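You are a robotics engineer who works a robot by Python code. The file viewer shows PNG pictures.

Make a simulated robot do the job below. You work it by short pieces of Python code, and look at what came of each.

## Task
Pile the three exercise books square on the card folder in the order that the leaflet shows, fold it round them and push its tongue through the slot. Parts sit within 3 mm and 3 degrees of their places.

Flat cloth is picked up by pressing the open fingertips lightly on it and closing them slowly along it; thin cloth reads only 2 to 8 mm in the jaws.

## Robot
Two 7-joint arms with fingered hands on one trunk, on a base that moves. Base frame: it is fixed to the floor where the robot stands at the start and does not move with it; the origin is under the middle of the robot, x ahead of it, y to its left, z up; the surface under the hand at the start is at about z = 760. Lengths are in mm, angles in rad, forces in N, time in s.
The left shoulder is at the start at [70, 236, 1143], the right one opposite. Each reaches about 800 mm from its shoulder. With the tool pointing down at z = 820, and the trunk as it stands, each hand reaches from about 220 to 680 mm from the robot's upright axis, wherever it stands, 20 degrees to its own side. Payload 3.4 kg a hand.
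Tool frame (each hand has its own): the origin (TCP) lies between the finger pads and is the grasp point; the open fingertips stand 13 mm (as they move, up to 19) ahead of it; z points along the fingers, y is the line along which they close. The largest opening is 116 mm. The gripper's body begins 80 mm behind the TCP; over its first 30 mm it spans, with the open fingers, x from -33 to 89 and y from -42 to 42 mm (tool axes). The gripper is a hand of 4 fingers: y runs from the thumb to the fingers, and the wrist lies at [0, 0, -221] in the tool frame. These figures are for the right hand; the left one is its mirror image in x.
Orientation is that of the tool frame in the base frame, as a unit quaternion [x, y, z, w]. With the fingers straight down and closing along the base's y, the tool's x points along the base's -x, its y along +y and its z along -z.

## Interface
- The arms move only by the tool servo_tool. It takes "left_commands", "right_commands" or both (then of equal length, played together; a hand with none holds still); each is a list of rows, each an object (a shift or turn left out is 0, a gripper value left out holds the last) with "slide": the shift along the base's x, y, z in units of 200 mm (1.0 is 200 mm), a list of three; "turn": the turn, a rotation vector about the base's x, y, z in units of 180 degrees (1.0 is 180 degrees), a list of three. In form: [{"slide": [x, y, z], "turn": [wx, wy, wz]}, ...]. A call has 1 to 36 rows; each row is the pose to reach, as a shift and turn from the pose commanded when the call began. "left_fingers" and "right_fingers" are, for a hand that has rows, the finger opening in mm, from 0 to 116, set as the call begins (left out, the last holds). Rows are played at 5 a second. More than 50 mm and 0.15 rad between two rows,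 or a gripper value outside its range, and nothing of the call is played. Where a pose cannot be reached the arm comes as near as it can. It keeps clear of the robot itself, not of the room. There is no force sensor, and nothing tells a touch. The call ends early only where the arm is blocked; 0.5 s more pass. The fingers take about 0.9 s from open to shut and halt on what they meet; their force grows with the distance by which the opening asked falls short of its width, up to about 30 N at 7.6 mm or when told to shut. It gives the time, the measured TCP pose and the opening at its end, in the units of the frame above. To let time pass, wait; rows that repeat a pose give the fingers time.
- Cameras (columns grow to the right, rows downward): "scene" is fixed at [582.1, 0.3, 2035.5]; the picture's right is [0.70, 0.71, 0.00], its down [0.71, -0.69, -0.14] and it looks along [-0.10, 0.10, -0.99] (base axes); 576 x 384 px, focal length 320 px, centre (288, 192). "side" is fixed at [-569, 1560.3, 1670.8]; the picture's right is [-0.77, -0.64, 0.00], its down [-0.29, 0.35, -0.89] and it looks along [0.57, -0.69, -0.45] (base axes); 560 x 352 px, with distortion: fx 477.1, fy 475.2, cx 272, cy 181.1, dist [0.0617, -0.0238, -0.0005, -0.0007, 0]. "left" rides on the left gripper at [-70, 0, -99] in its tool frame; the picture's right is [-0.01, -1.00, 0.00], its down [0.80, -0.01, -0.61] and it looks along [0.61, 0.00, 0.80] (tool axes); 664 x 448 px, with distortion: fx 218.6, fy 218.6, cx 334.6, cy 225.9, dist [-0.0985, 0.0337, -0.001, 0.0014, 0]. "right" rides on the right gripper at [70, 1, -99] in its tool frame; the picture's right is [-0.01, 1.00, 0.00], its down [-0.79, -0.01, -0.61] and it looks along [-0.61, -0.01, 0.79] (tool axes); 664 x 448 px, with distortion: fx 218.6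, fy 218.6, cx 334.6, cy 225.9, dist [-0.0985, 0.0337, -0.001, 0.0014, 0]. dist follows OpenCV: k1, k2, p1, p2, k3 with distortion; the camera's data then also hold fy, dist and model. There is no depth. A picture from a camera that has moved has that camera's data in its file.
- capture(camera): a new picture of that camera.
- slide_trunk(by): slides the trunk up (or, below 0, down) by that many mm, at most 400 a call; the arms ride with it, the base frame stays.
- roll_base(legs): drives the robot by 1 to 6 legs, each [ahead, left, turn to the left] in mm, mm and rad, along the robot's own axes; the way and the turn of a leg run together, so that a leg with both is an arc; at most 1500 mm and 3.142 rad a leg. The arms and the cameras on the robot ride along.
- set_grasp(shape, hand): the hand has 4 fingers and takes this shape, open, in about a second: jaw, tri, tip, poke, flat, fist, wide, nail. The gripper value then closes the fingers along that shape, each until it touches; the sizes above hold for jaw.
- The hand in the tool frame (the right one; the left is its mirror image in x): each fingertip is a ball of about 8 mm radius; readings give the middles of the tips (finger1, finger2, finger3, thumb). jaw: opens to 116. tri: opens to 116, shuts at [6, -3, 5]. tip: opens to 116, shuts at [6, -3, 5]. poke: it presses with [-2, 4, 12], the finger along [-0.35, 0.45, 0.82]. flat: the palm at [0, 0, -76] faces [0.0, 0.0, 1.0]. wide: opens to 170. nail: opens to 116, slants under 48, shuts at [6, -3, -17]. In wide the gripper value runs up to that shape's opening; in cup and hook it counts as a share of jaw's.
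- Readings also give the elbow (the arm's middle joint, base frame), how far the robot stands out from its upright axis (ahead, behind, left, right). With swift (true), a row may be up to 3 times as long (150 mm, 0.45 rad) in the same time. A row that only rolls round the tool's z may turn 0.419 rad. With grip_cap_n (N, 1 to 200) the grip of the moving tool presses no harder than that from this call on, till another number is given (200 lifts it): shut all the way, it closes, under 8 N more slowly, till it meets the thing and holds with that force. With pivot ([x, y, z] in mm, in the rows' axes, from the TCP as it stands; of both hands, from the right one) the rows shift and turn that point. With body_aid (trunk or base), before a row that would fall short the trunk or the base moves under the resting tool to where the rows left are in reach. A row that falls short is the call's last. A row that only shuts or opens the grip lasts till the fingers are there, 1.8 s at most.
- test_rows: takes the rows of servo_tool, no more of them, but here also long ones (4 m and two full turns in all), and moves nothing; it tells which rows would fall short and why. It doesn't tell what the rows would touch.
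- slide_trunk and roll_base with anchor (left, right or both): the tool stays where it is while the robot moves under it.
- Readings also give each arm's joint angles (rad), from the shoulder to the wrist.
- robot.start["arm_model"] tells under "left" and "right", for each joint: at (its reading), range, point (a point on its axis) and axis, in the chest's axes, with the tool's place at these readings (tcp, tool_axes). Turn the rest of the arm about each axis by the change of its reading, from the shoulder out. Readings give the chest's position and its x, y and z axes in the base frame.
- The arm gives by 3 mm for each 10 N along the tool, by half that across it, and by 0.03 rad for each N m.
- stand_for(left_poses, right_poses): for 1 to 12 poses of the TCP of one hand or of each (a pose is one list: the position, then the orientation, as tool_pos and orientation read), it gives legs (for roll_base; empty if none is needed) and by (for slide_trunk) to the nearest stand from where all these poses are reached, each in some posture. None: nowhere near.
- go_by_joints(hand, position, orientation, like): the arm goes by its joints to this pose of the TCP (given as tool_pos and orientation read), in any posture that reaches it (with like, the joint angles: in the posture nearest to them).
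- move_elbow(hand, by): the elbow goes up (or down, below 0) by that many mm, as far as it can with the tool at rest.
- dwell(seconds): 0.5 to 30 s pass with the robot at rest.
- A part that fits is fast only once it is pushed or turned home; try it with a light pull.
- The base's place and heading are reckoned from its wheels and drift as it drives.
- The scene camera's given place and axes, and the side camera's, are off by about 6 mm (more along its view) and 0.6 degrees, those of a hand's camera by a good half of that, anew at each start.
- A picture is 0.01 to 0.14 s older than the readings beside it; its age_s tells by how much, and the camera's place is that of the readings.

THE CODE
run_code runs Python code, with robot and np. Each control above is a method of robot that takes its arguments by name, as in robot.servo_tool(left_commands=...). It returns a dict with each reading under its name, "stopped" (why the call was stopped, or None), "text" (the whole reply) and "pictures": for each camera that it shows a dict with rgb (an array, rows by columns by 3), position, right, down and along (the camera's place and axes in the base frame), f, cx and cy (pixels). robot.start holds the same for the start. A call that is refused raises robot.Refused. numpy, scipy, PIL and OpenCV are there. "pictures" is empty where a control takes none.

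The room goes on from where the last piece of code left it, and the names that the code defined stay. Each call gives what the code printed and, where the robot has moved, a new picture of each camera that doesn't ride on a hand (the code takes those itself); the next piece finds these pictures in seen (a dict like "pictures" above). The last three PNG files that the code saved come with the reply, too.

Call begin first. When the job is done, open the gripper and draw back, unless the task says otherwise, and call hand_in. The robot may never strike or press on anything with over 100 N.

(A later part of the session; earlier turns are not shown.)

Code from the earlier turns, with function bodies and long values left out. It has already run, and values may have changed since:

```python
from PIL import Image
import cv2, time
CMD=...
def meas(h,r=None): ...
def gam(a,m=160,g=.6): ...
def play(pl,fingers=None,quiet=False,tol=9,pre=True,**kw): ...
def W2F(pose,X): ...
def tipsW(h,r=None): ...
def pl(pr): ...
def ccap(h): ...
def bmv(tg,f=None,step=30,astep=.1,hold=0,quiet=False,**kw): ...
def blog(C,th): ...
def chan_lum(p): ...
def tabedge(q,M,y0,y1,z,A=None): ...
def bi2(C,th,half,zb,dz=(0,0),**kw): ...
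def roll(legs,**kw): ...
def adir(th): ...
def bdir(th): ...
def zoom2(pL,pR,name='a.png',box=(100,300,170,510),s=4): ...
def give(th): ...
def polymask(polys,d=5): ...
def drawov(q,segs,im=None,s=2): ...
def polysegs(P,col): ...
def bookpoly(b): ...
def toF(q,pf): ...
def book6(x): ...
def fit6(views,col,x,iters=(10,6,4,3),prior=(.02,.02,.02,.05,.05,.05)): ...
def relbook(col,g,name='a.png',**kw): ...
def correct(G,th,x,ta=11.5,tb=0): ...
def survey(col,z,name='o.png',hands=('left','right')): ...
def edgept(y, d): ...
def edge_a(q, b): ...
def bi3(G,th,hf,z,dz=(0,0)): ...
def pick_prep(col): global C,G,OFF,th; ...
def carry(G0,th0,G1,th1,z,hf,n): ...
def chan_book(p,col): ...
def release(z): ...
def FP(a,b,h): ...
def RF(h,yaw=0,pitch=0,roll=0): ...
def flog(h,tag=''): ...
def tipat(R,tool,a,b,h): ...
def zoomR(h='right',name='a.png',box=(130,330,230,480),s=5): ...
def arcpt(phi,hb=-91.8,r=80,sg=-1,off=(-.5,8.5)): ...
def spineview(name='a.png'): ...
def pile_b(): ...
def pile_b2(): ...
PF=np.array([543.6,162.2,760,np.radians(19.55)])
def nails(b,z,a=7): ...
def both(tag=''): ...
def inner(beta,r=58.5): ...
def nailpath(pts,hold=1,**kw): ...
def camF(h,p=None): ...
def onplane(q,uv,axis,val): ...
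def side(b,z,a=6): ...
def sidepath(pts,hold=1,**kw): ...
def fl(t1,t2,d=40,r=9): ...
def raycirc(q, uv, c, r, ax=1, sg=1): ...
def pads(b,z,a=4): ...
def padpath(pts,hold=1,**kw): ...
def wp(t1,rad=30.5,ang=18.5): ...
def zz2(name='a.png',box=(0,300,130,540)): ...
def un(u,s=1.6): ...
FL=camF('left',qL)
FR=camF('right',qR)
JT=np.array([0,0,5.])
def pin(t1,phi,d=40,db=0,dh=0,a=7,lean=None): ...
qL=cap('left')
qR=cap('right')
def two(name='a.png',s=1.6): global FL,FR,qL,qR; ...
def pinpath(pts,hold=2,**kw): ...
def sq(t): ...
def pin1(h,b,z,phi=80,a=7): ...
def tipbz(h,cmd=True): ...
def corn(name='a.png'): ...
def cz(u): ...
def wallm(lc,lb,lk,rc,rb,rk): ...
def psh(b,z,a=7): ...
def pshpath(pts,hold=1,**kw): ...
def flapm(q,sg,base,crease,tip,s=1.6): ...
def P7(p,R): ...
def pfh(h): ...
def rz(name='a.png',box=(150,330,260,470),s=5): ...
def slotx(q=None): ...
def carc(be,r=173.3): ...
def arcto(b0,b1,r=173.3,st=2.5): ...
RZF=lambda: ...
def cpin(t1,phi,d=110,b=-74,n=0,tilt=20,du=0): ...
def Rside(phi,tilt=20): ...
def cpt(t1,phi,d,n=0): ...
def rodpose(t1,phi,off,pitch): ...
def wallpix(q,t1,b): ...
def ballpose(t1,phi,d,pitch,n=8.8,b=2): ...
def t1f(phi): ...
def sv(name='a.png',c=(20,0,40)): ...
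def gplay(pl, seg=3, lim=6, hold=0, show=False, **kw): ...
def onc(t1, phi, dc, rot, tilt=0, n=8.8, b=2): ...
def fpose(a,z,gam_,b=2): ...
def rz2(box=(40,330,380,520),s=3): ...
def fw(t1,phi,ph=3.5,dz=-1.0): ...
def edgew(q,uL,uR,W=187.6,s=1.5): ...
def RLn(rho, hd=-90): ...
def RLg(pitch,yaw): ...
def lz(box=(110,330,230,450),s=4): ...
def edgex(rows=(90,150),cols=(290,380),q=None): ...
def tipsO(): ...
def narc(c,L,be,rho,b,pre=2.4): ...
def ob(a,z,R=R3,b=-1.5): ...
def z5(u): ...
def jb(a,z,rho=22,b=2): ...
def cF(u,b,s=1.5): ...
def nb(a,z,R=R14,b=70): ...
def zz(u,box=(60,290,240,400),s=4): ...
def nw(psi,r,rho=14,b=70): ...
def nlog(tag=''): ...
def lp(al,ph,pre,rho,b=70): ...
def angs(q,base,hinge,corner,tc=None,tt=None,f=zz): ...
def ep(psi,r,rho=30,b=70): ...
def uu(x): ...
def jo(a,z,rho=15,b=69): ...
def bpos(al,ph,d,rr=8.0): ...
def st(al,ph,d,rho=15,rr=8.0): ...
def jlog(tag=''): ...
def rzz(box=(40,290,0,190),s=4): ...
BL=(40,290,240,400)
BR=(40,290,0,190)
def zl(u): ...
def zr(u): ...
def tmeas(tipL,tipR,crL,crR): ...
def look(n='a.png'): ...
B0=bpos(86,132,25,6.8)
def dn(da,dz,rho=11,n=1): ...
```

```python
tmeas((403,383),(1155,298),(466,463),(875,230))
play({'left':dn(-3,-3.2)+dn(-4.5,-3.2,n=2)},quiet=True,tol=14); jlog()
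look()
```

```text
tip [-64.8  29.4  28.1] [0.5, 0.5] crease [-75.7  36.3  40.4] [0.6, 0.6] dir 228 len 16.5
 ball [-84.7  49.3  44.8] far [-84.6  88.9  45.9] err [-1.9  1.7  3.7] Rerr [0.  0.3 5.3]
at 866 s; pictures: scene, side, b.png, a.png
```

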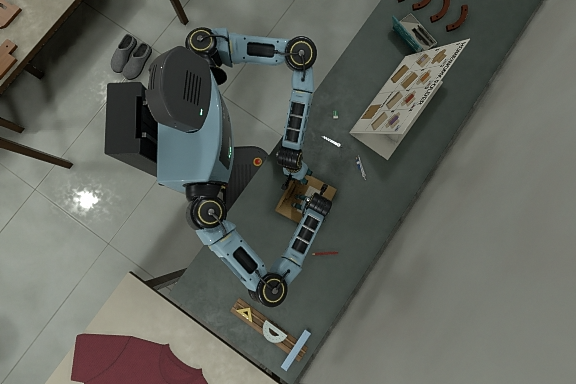

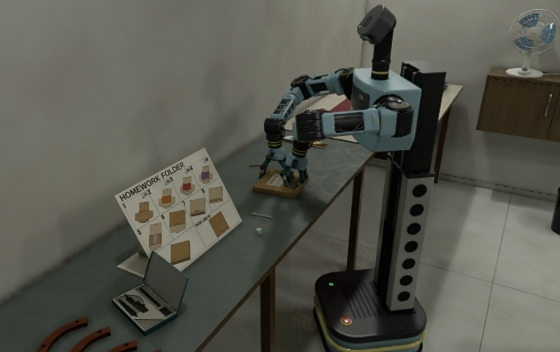

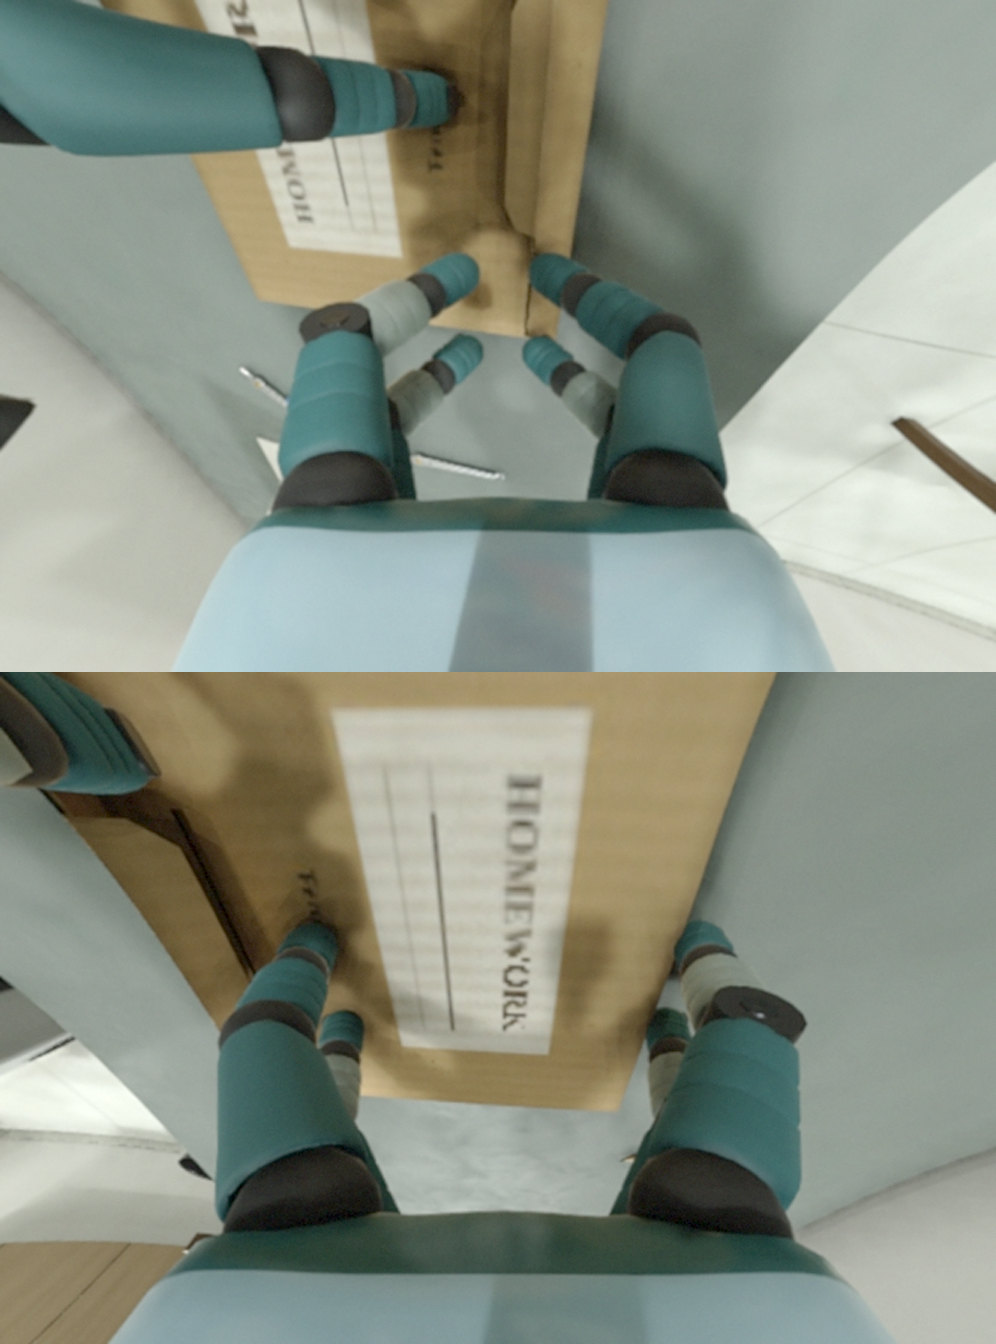

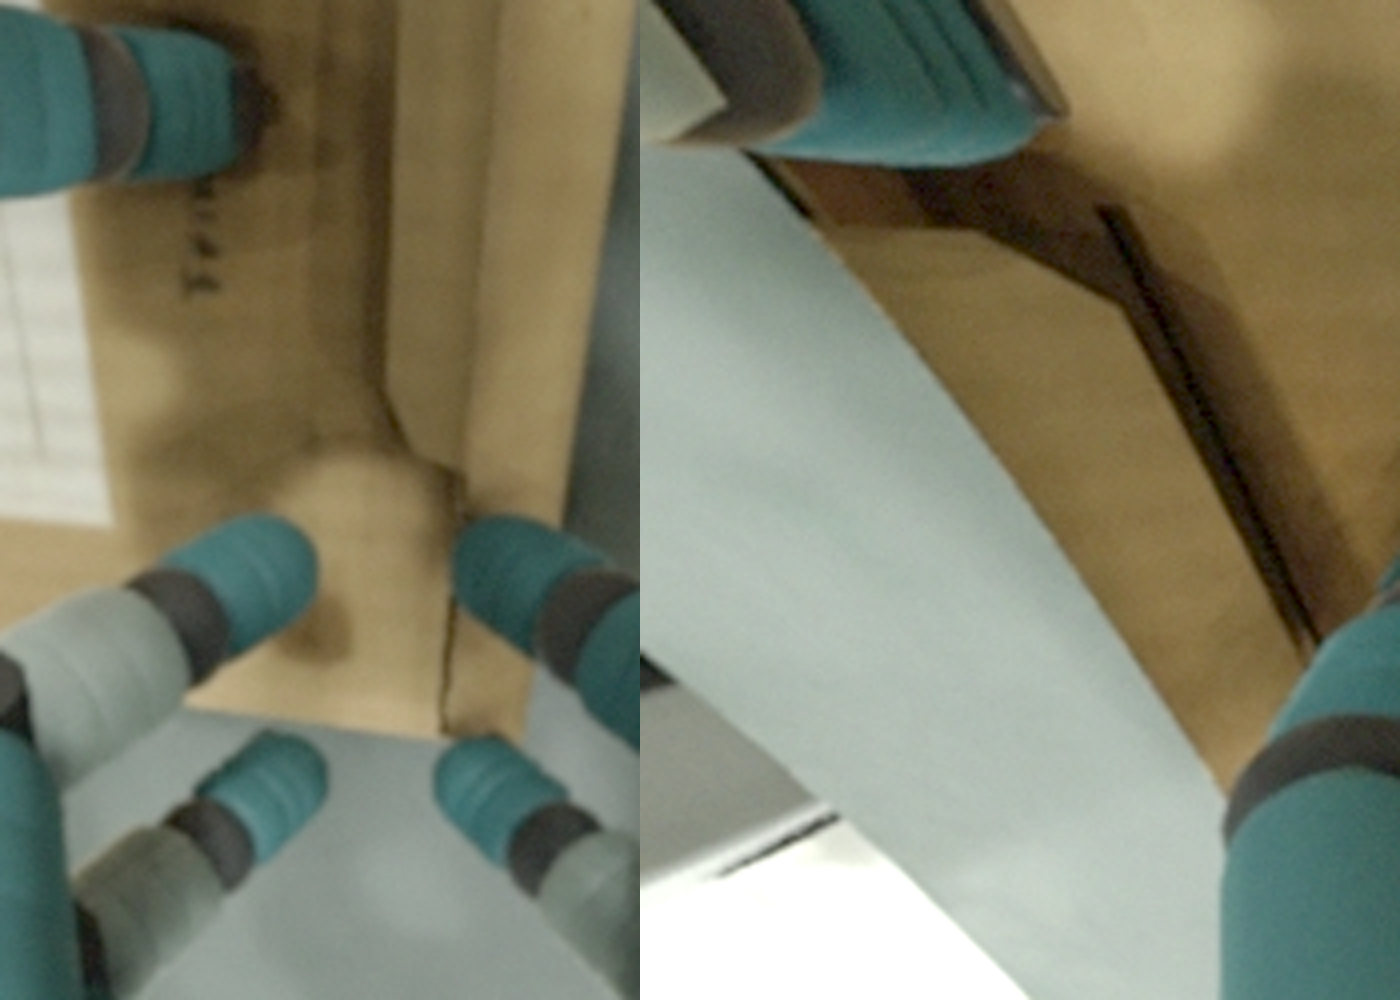

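```python
tmeas((388,390),(1118,305),(464,472),(815,228))
JI2=np.array([0,15.7,4.6])
def ji(a,z,rho=15,b=69): R=RLn(rho); return (tipat(R,JI2,a+1.5,b-1.8,z-4.0),R)
def ilog(tag=''):
    P,R=meas('left'); T=W2F(PF,tipsW('left')); print(tag,'inner',T[0],'far',T[1],'outer',T[3],'err',W2F([0,0,0,PF[3]],P-CMD['left'][0]),'Rerr',W2F([0,0,0,PF[3]],meas('right')[0]-CMD['right'][0]))
ps=[st(86,120,19,12),st(85,112,19,13),st(84,104,19,15),st(78,94,19,16),st(70,83,19,17),st(62,73,19,18),st(55,64,19,18),jo(-127,38,18),jo(-135,44,19),jo(-144,50,20),jo(-156,50,22),ji(-130,58,24),ji(-130,58,24)]
play({'left':ps},quiet=True,tol=14); ilog()
look(); sv('c.png',(-80,60,30))
```

```text
tip [-66.4  30.   33.3] [0.4, 0.4] crease [-78.6  36.9  44. ] [0.5, 0.5] dir 221 len 16.3
 inner [-129.3   48.3   57.4] far [-130.    86.9   57.2] outer [-158.6   48.1   44.3] err [-1.2  0.6  3.4] Rerr [-0.1  0.3  5.1]
at 869 s; pictures: scene, side, b.png, a.png, c.png
```

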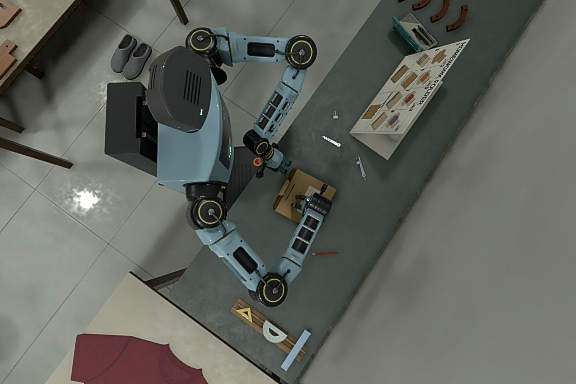

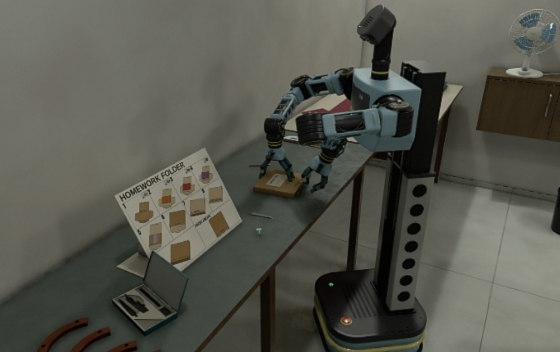

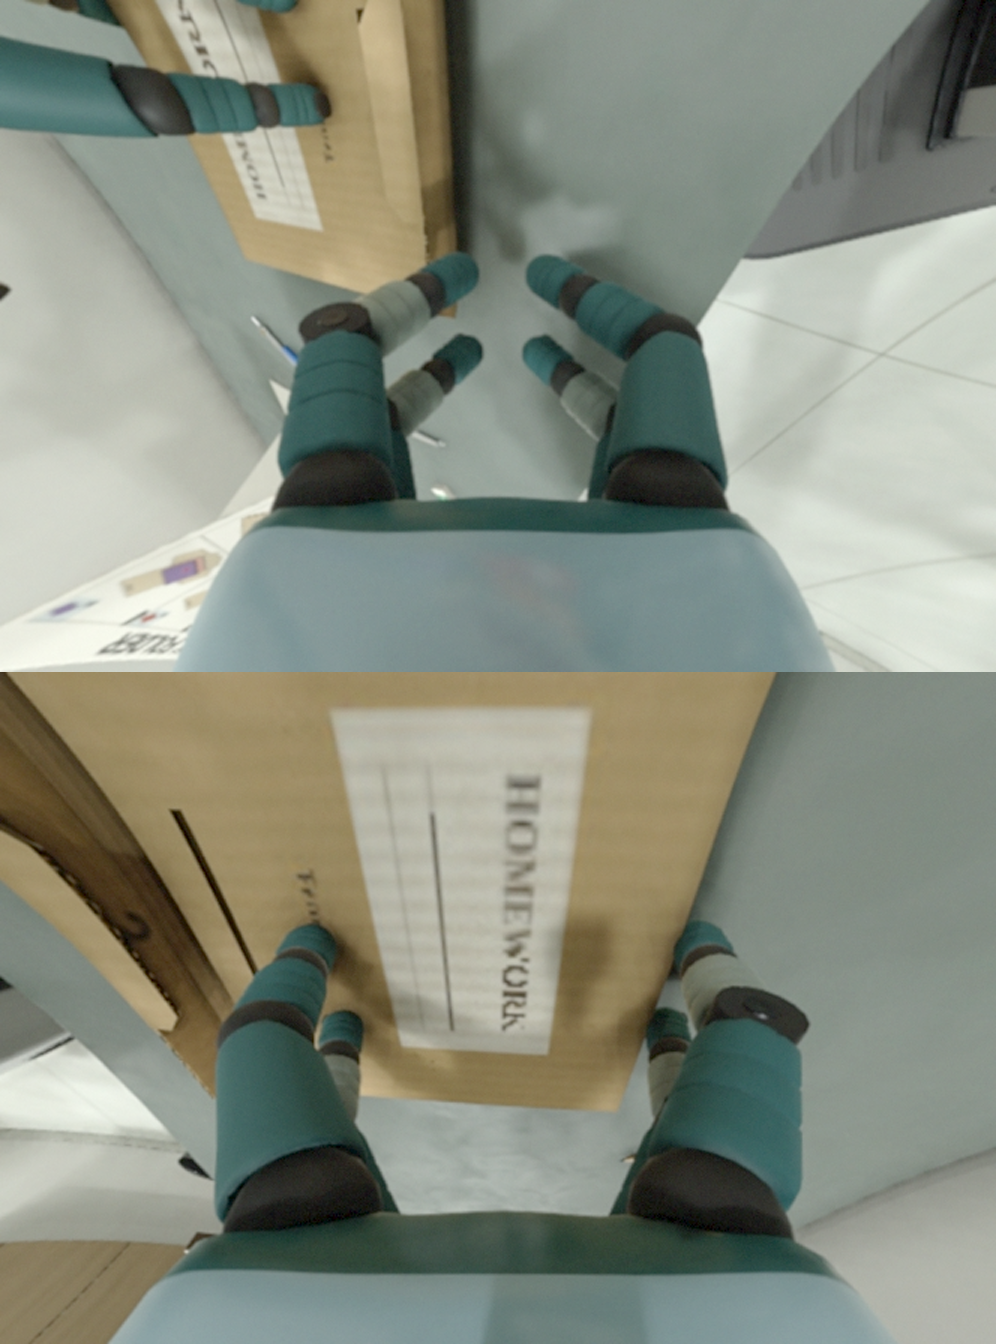

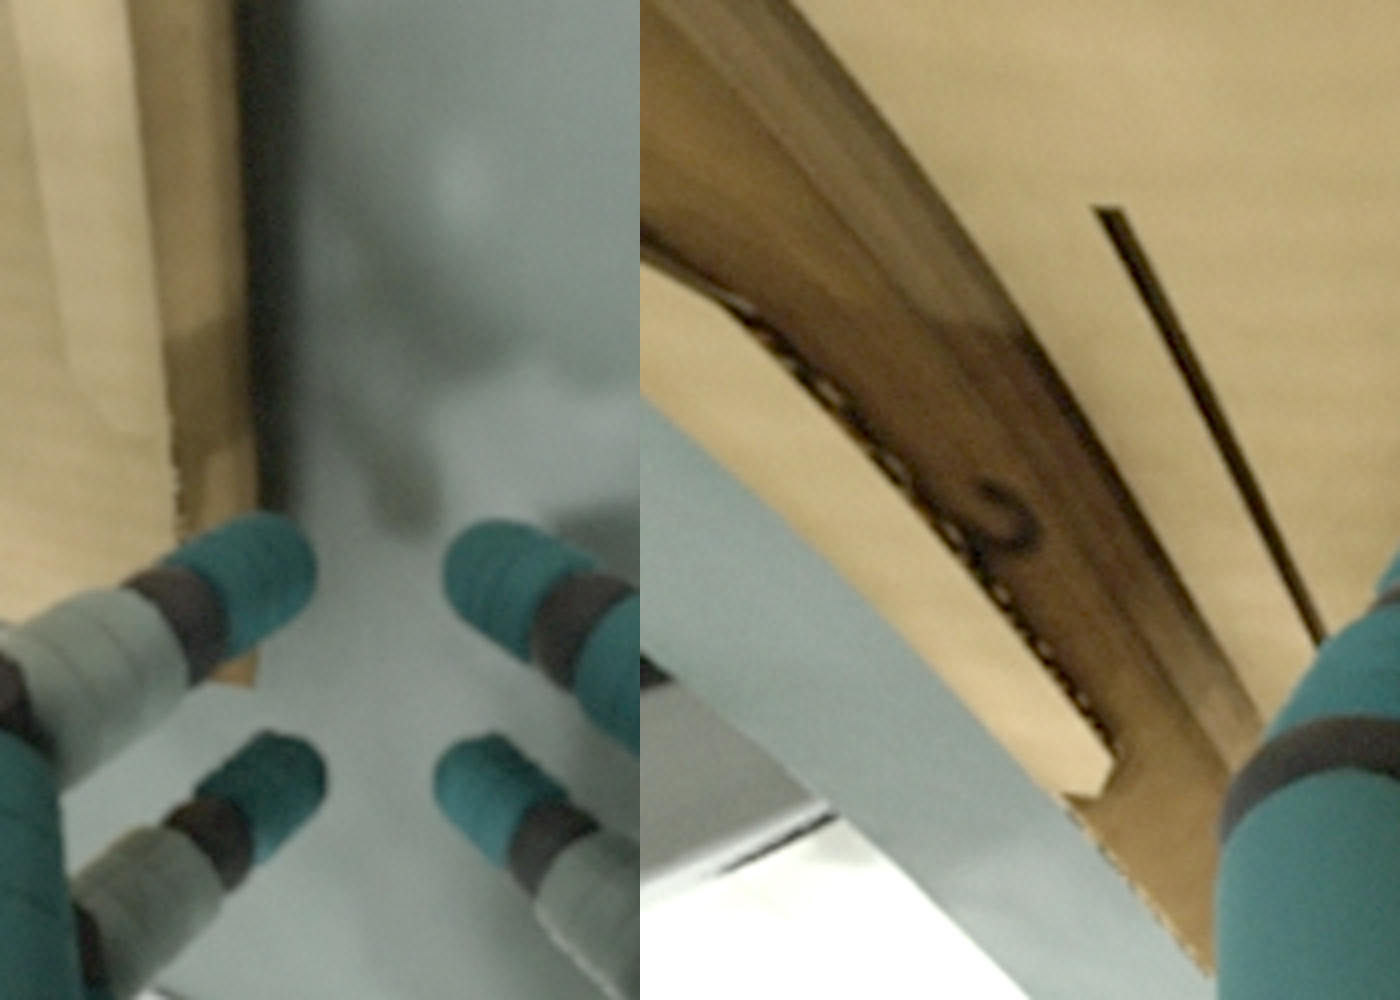

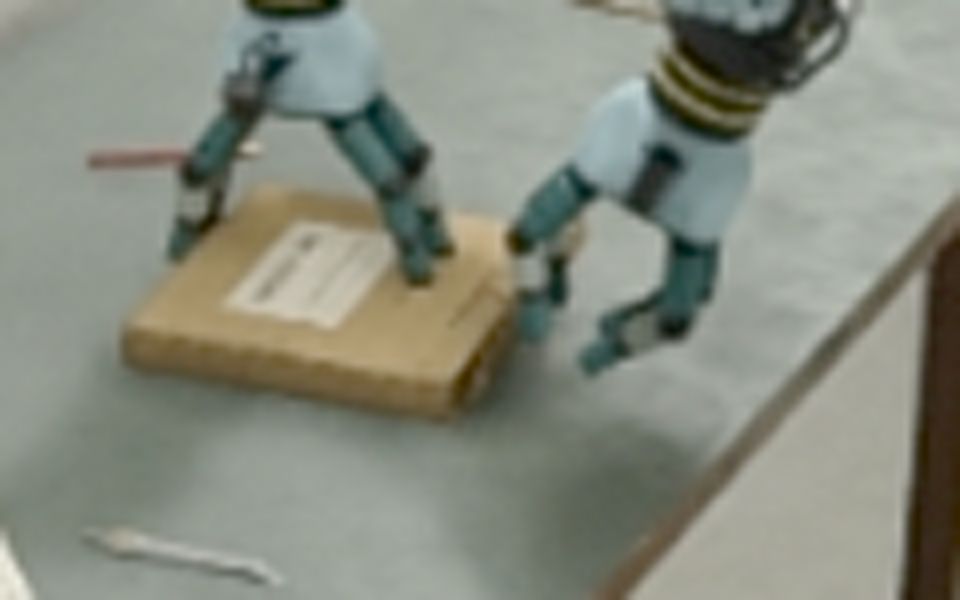

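```python
def si(al,ph,d,rho=20,rr=8.3): return ji(*bpos(al,ph,d,rr),rho)
ps=[ji(-127,50,24),ji(-124,43,24),ji(-118,42,24),ji(-112,42.5,24),ji(-106,43.5,23),si(82,96,20,22),si(85,103,20,21),si(85,103,20,21)]
play({'left':ps},quiet=True,tol=14); ilog()
ims=[rzz()]
play({'left':[si(86,109,21,19),si(86,115,22.5,17),si(86,120,24,16),si(86,124,25,15,7.8),si(86,124,25,15,7.8)]},quiet=True,tol=14); ilog()
look(); Image.fromarray(ims[0]).save('c.png')
```

```text
inner [-95.2  50.2  46. ] far [-94.4  88.9  44.7] outer [-124.    50.2   33.8] err [-0.7  2.7  3. ] Rerr [-0.2  0.5  5.2]
 inner [-86.7  48.7  50.8] far [-85.7  86.9  50.1] outer [-115.1   48.2   41.5] err [-2.4  0.8  3.7] Rerr [-0.2  0.5  5.2]
at 873 s; pictures: scene, side, b.png, a.png, c.png
```

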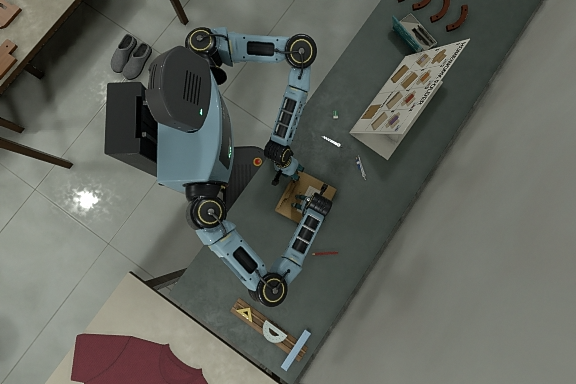

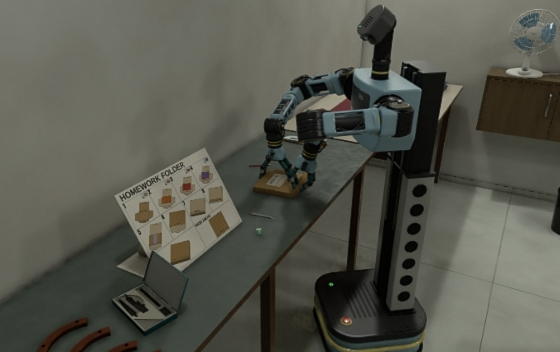

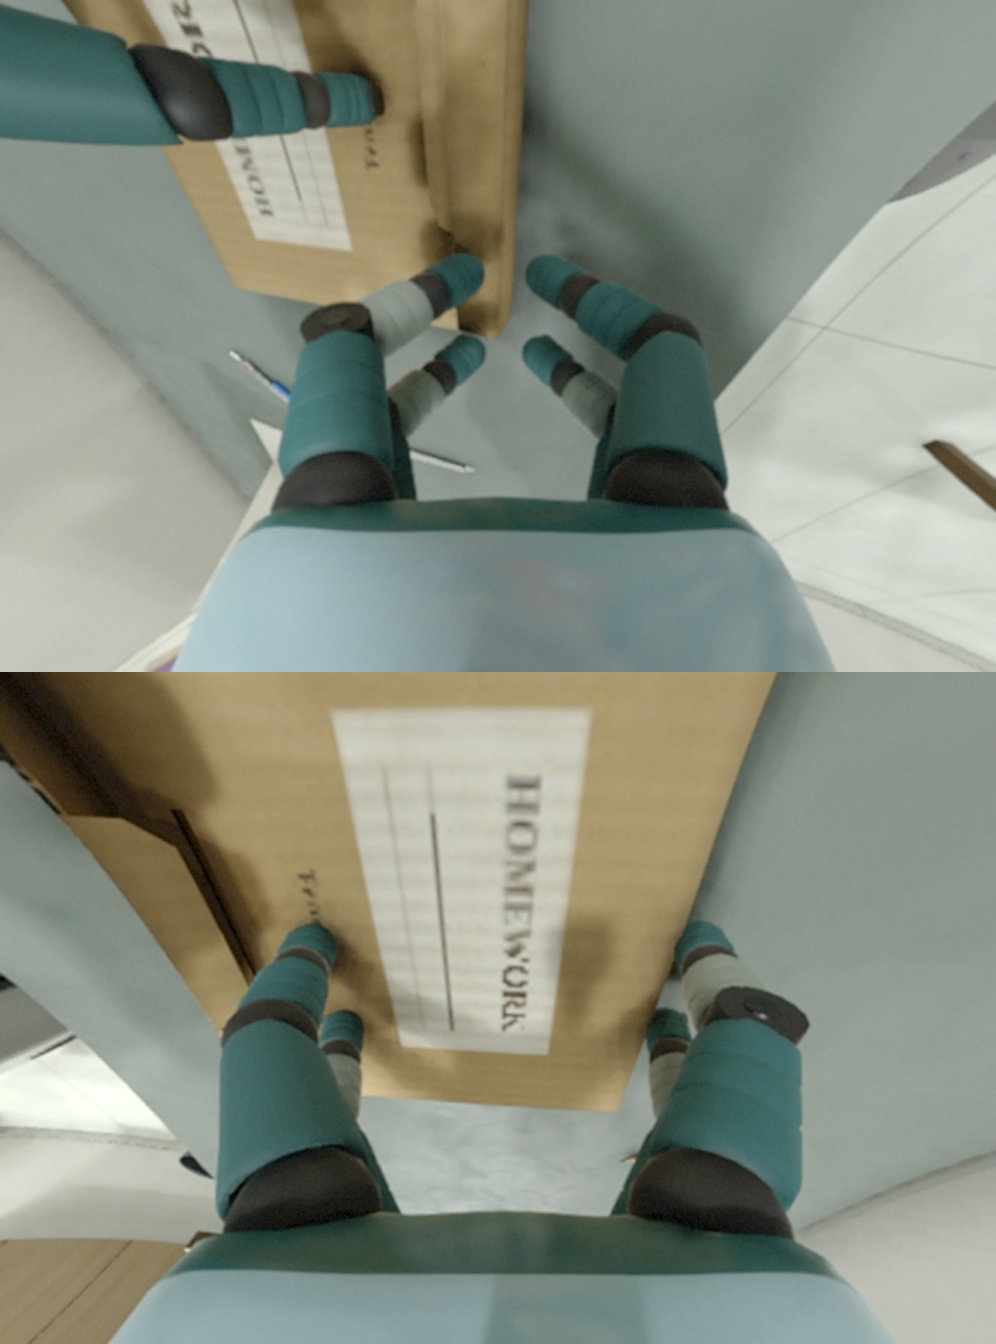

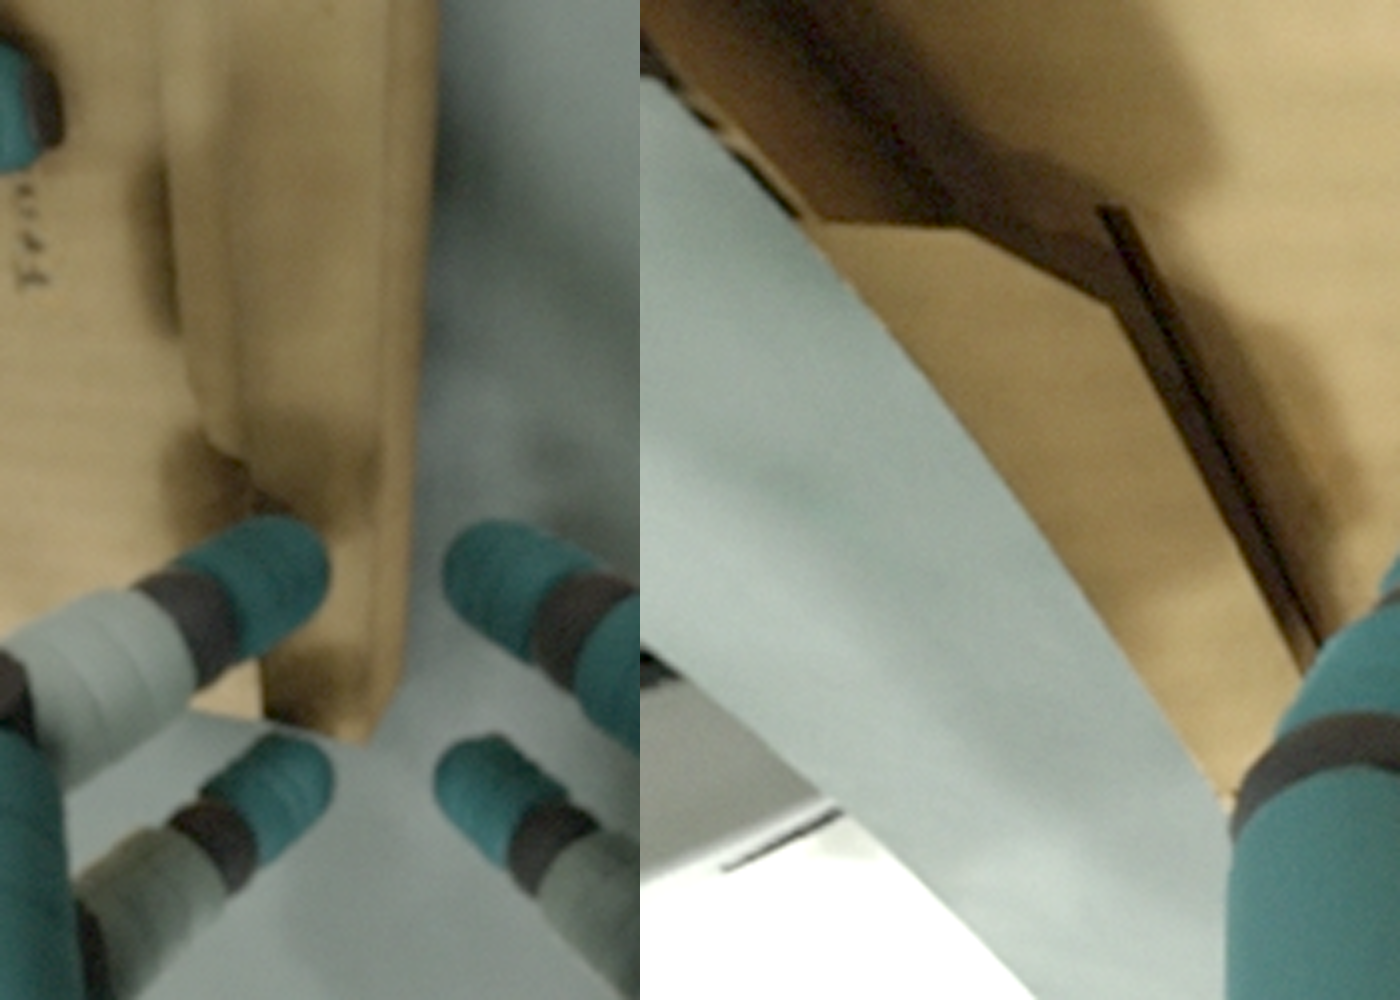

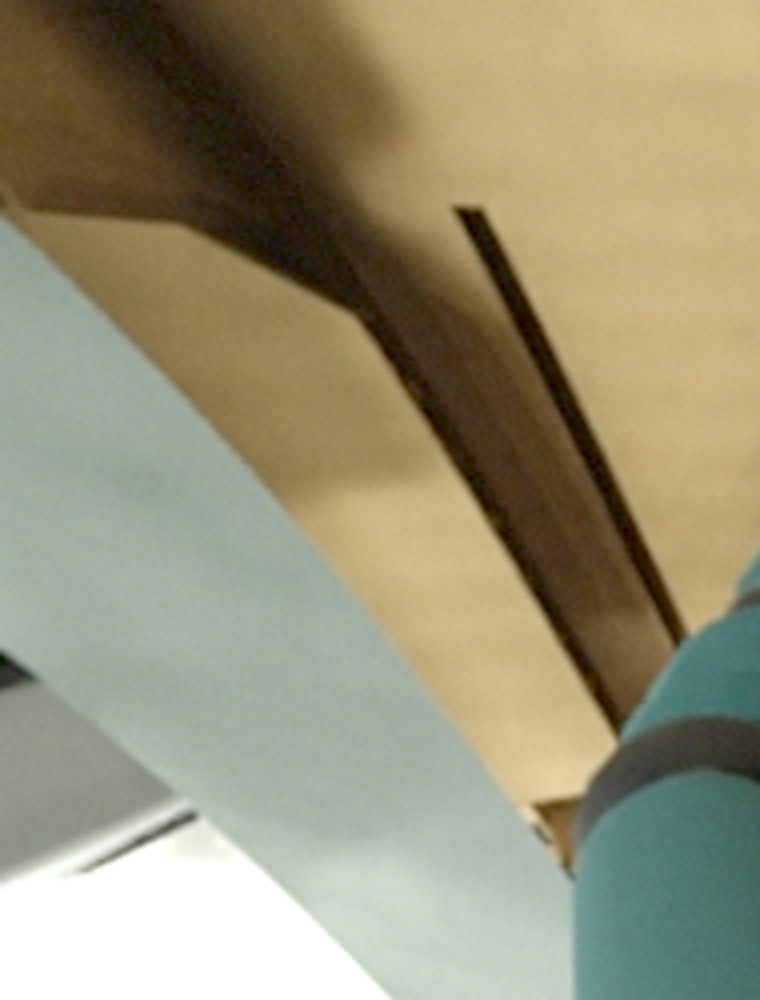

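```python
B1=bpos(86,124,25,7.8); print(B1)
def di(da,dz,rho=15,n=1): return [ji(B1[0]+da,B1[1]+dz,rho)]*n
BR=(0,250,0,190); ims=[]
for seg in ([(1.5,0),(3,0)],[(4.5,0),(6,0)],[(7.5,0)]):
    play({'left':sum([di(*p) for p in seg+[seg[-1]]],[])},quiet=True,tol=14); ilog(seg[-1]); ims.append(rzz(BR,3))
Image.fromarray(np.hstack(ims)).save('c.png'); look()
```

```text
[-83.7  50.1]
(3, 0) inner [-84.2  49.7  51.9] far [-81.5  87.8  50.2] outer [-112.6   49.3   42.6] err [-2.7  1.8  4.8] Rerr [-0.5  0.4  5.1]
(6, 0) inner [-74.6  49.8  50.6] far [-76.9  87.   49.2] outer [-108.8   50.7   41.5] err [-1.   1.   3.7] Rerr [0.2 0.4 5.2]
(7.5, 0) inner [-73.9  49.5  49.9] far [-74.8  86.9  49. ] outer [-106.4   48.9   42.3] err [-0.4  0.9  3.5] Rerr [-0.1  0.4  5.1]
at 876 s; pictures: scene, side, c.png, b.png, a.png
```

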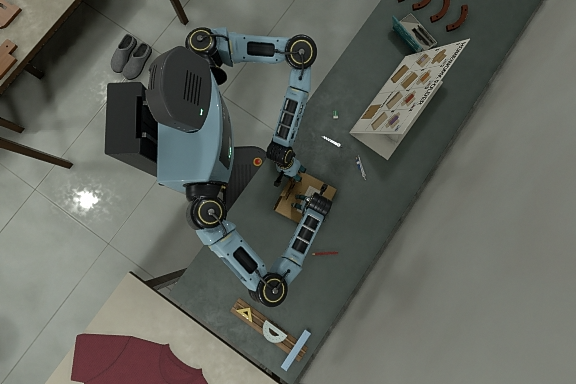

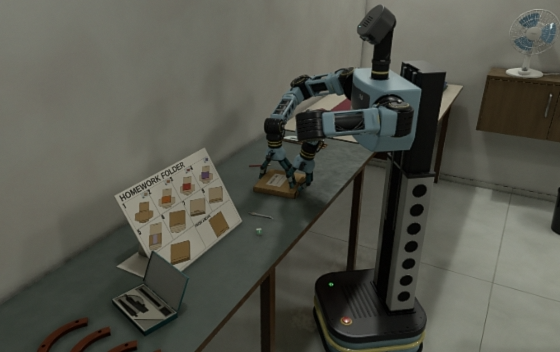

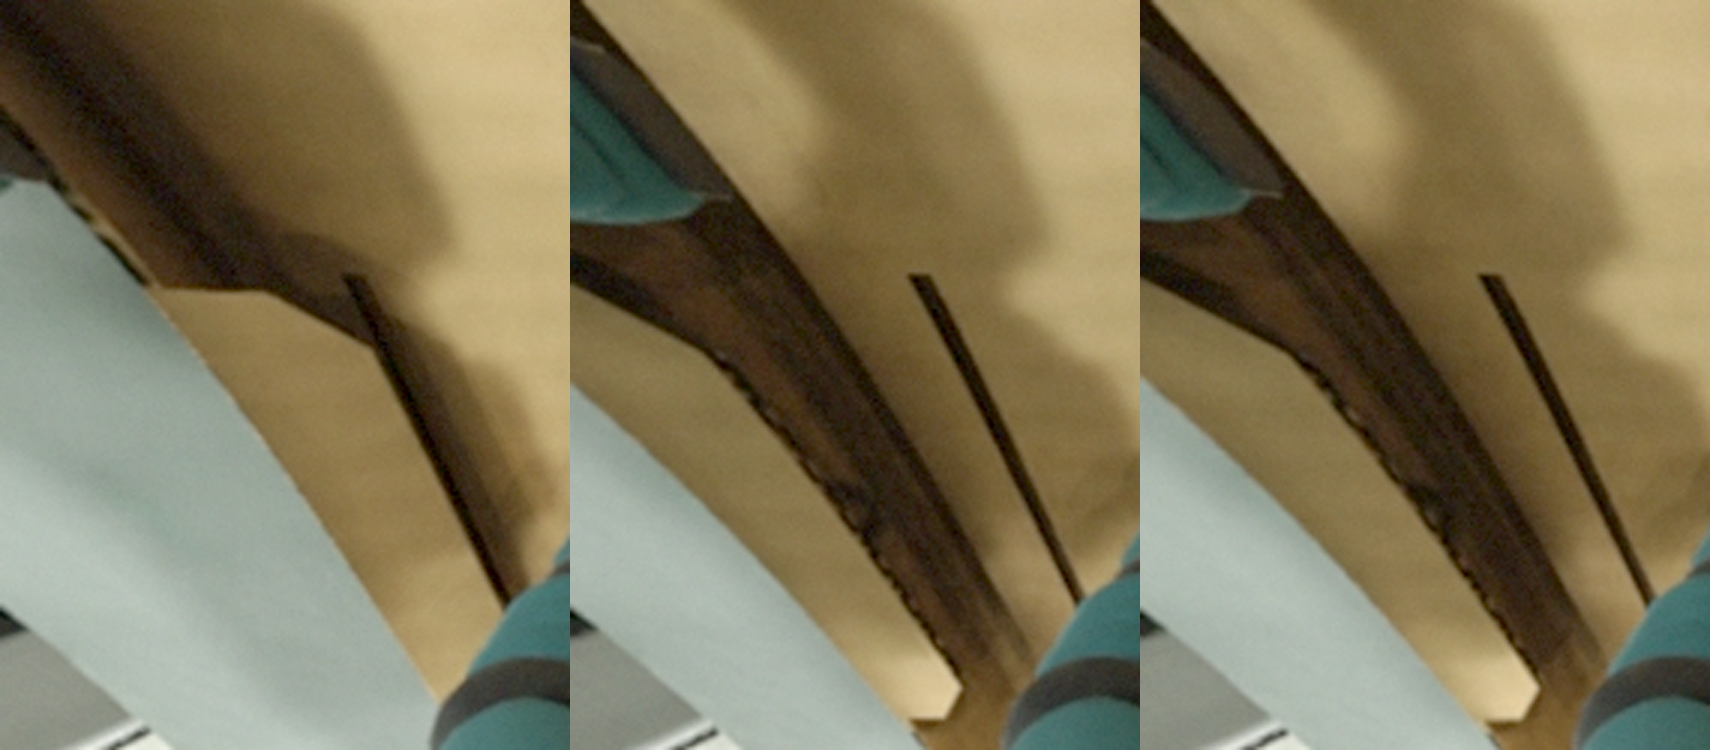

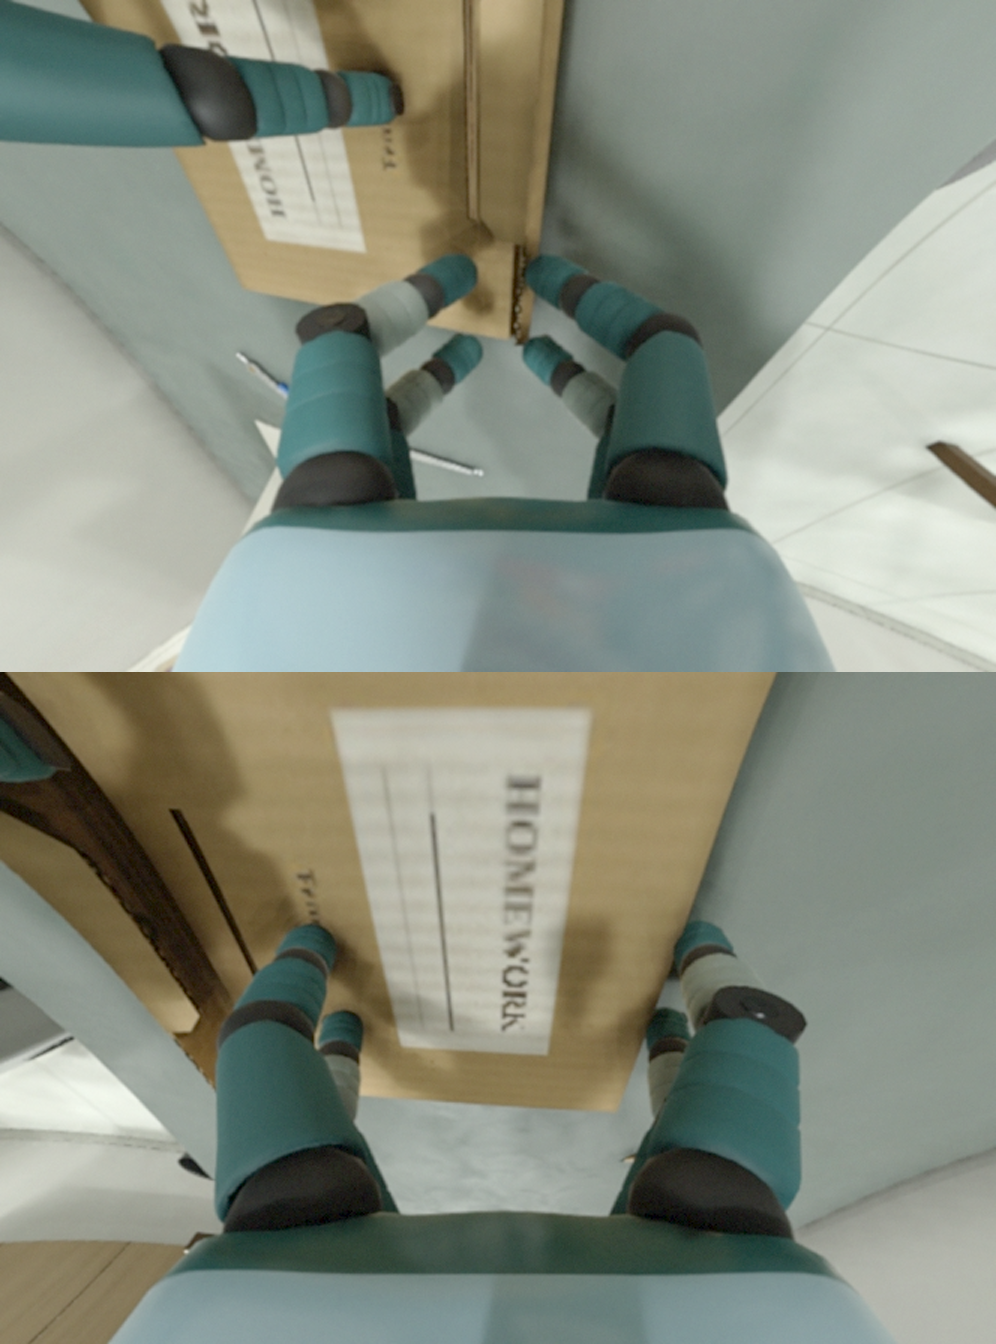

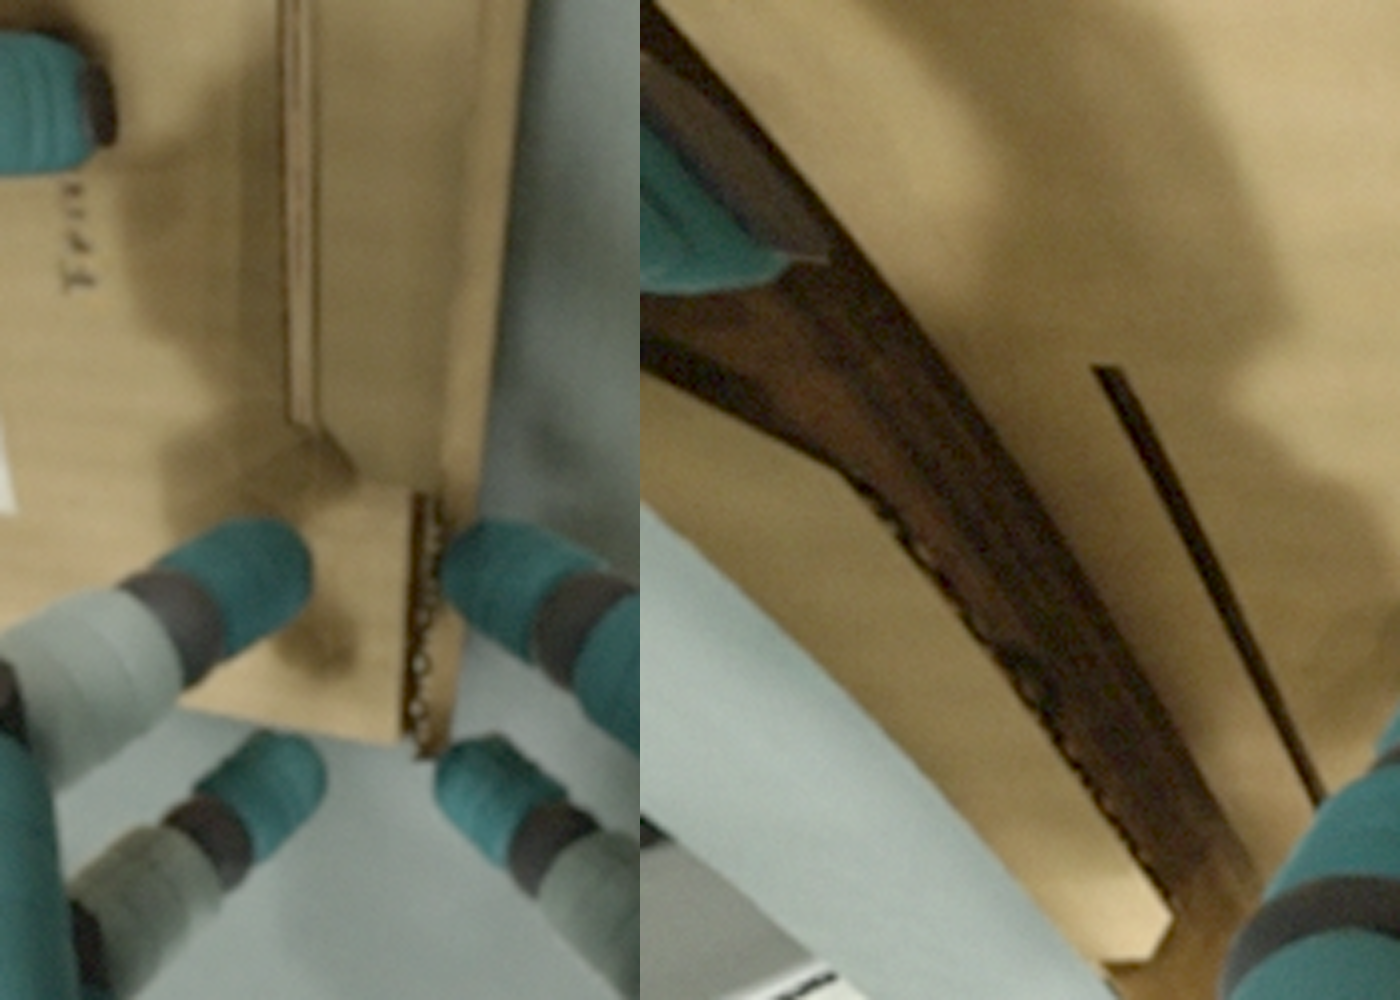

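```python
def jm(a,z,rho=12,b=69): R=RLn(rho); return (tipat(R,JT,a+1.2,b-1.3,z-3.6),R)
play({'left':[jo(-112,42),jo(-118,42),jo(-123,44),jo(-124,52),jm(-108,66,13),jm(-108,68,12),jm(-108,68,12)]},quiet=True,tol=14)
r=play({'left':[CMD['left']]*4},{'left':0},quiet=True,tol=14); ilog(); print(r['left_fingertips'],r['left_gripper_width'])
BR=(40,290,0,190); look(); sv('c.png',(-80,60,30))
```

```text
inner [-104.7   49.5   70.9] far [-105.5   88.    71.3] outer [-114.    51.2   69.9] err [-2.6  1.   4.4] Rerr [-0.5  0.3  4.9]
[[-19.1, 5.1, 4.1], [19.4, 4.3, 3.2], [18.9, -6.1, 4.6], [-17.5, -4.2, 3.1]] 0.0
at 880 s; pictures: scene, side, b.png, a.png, c.png
```

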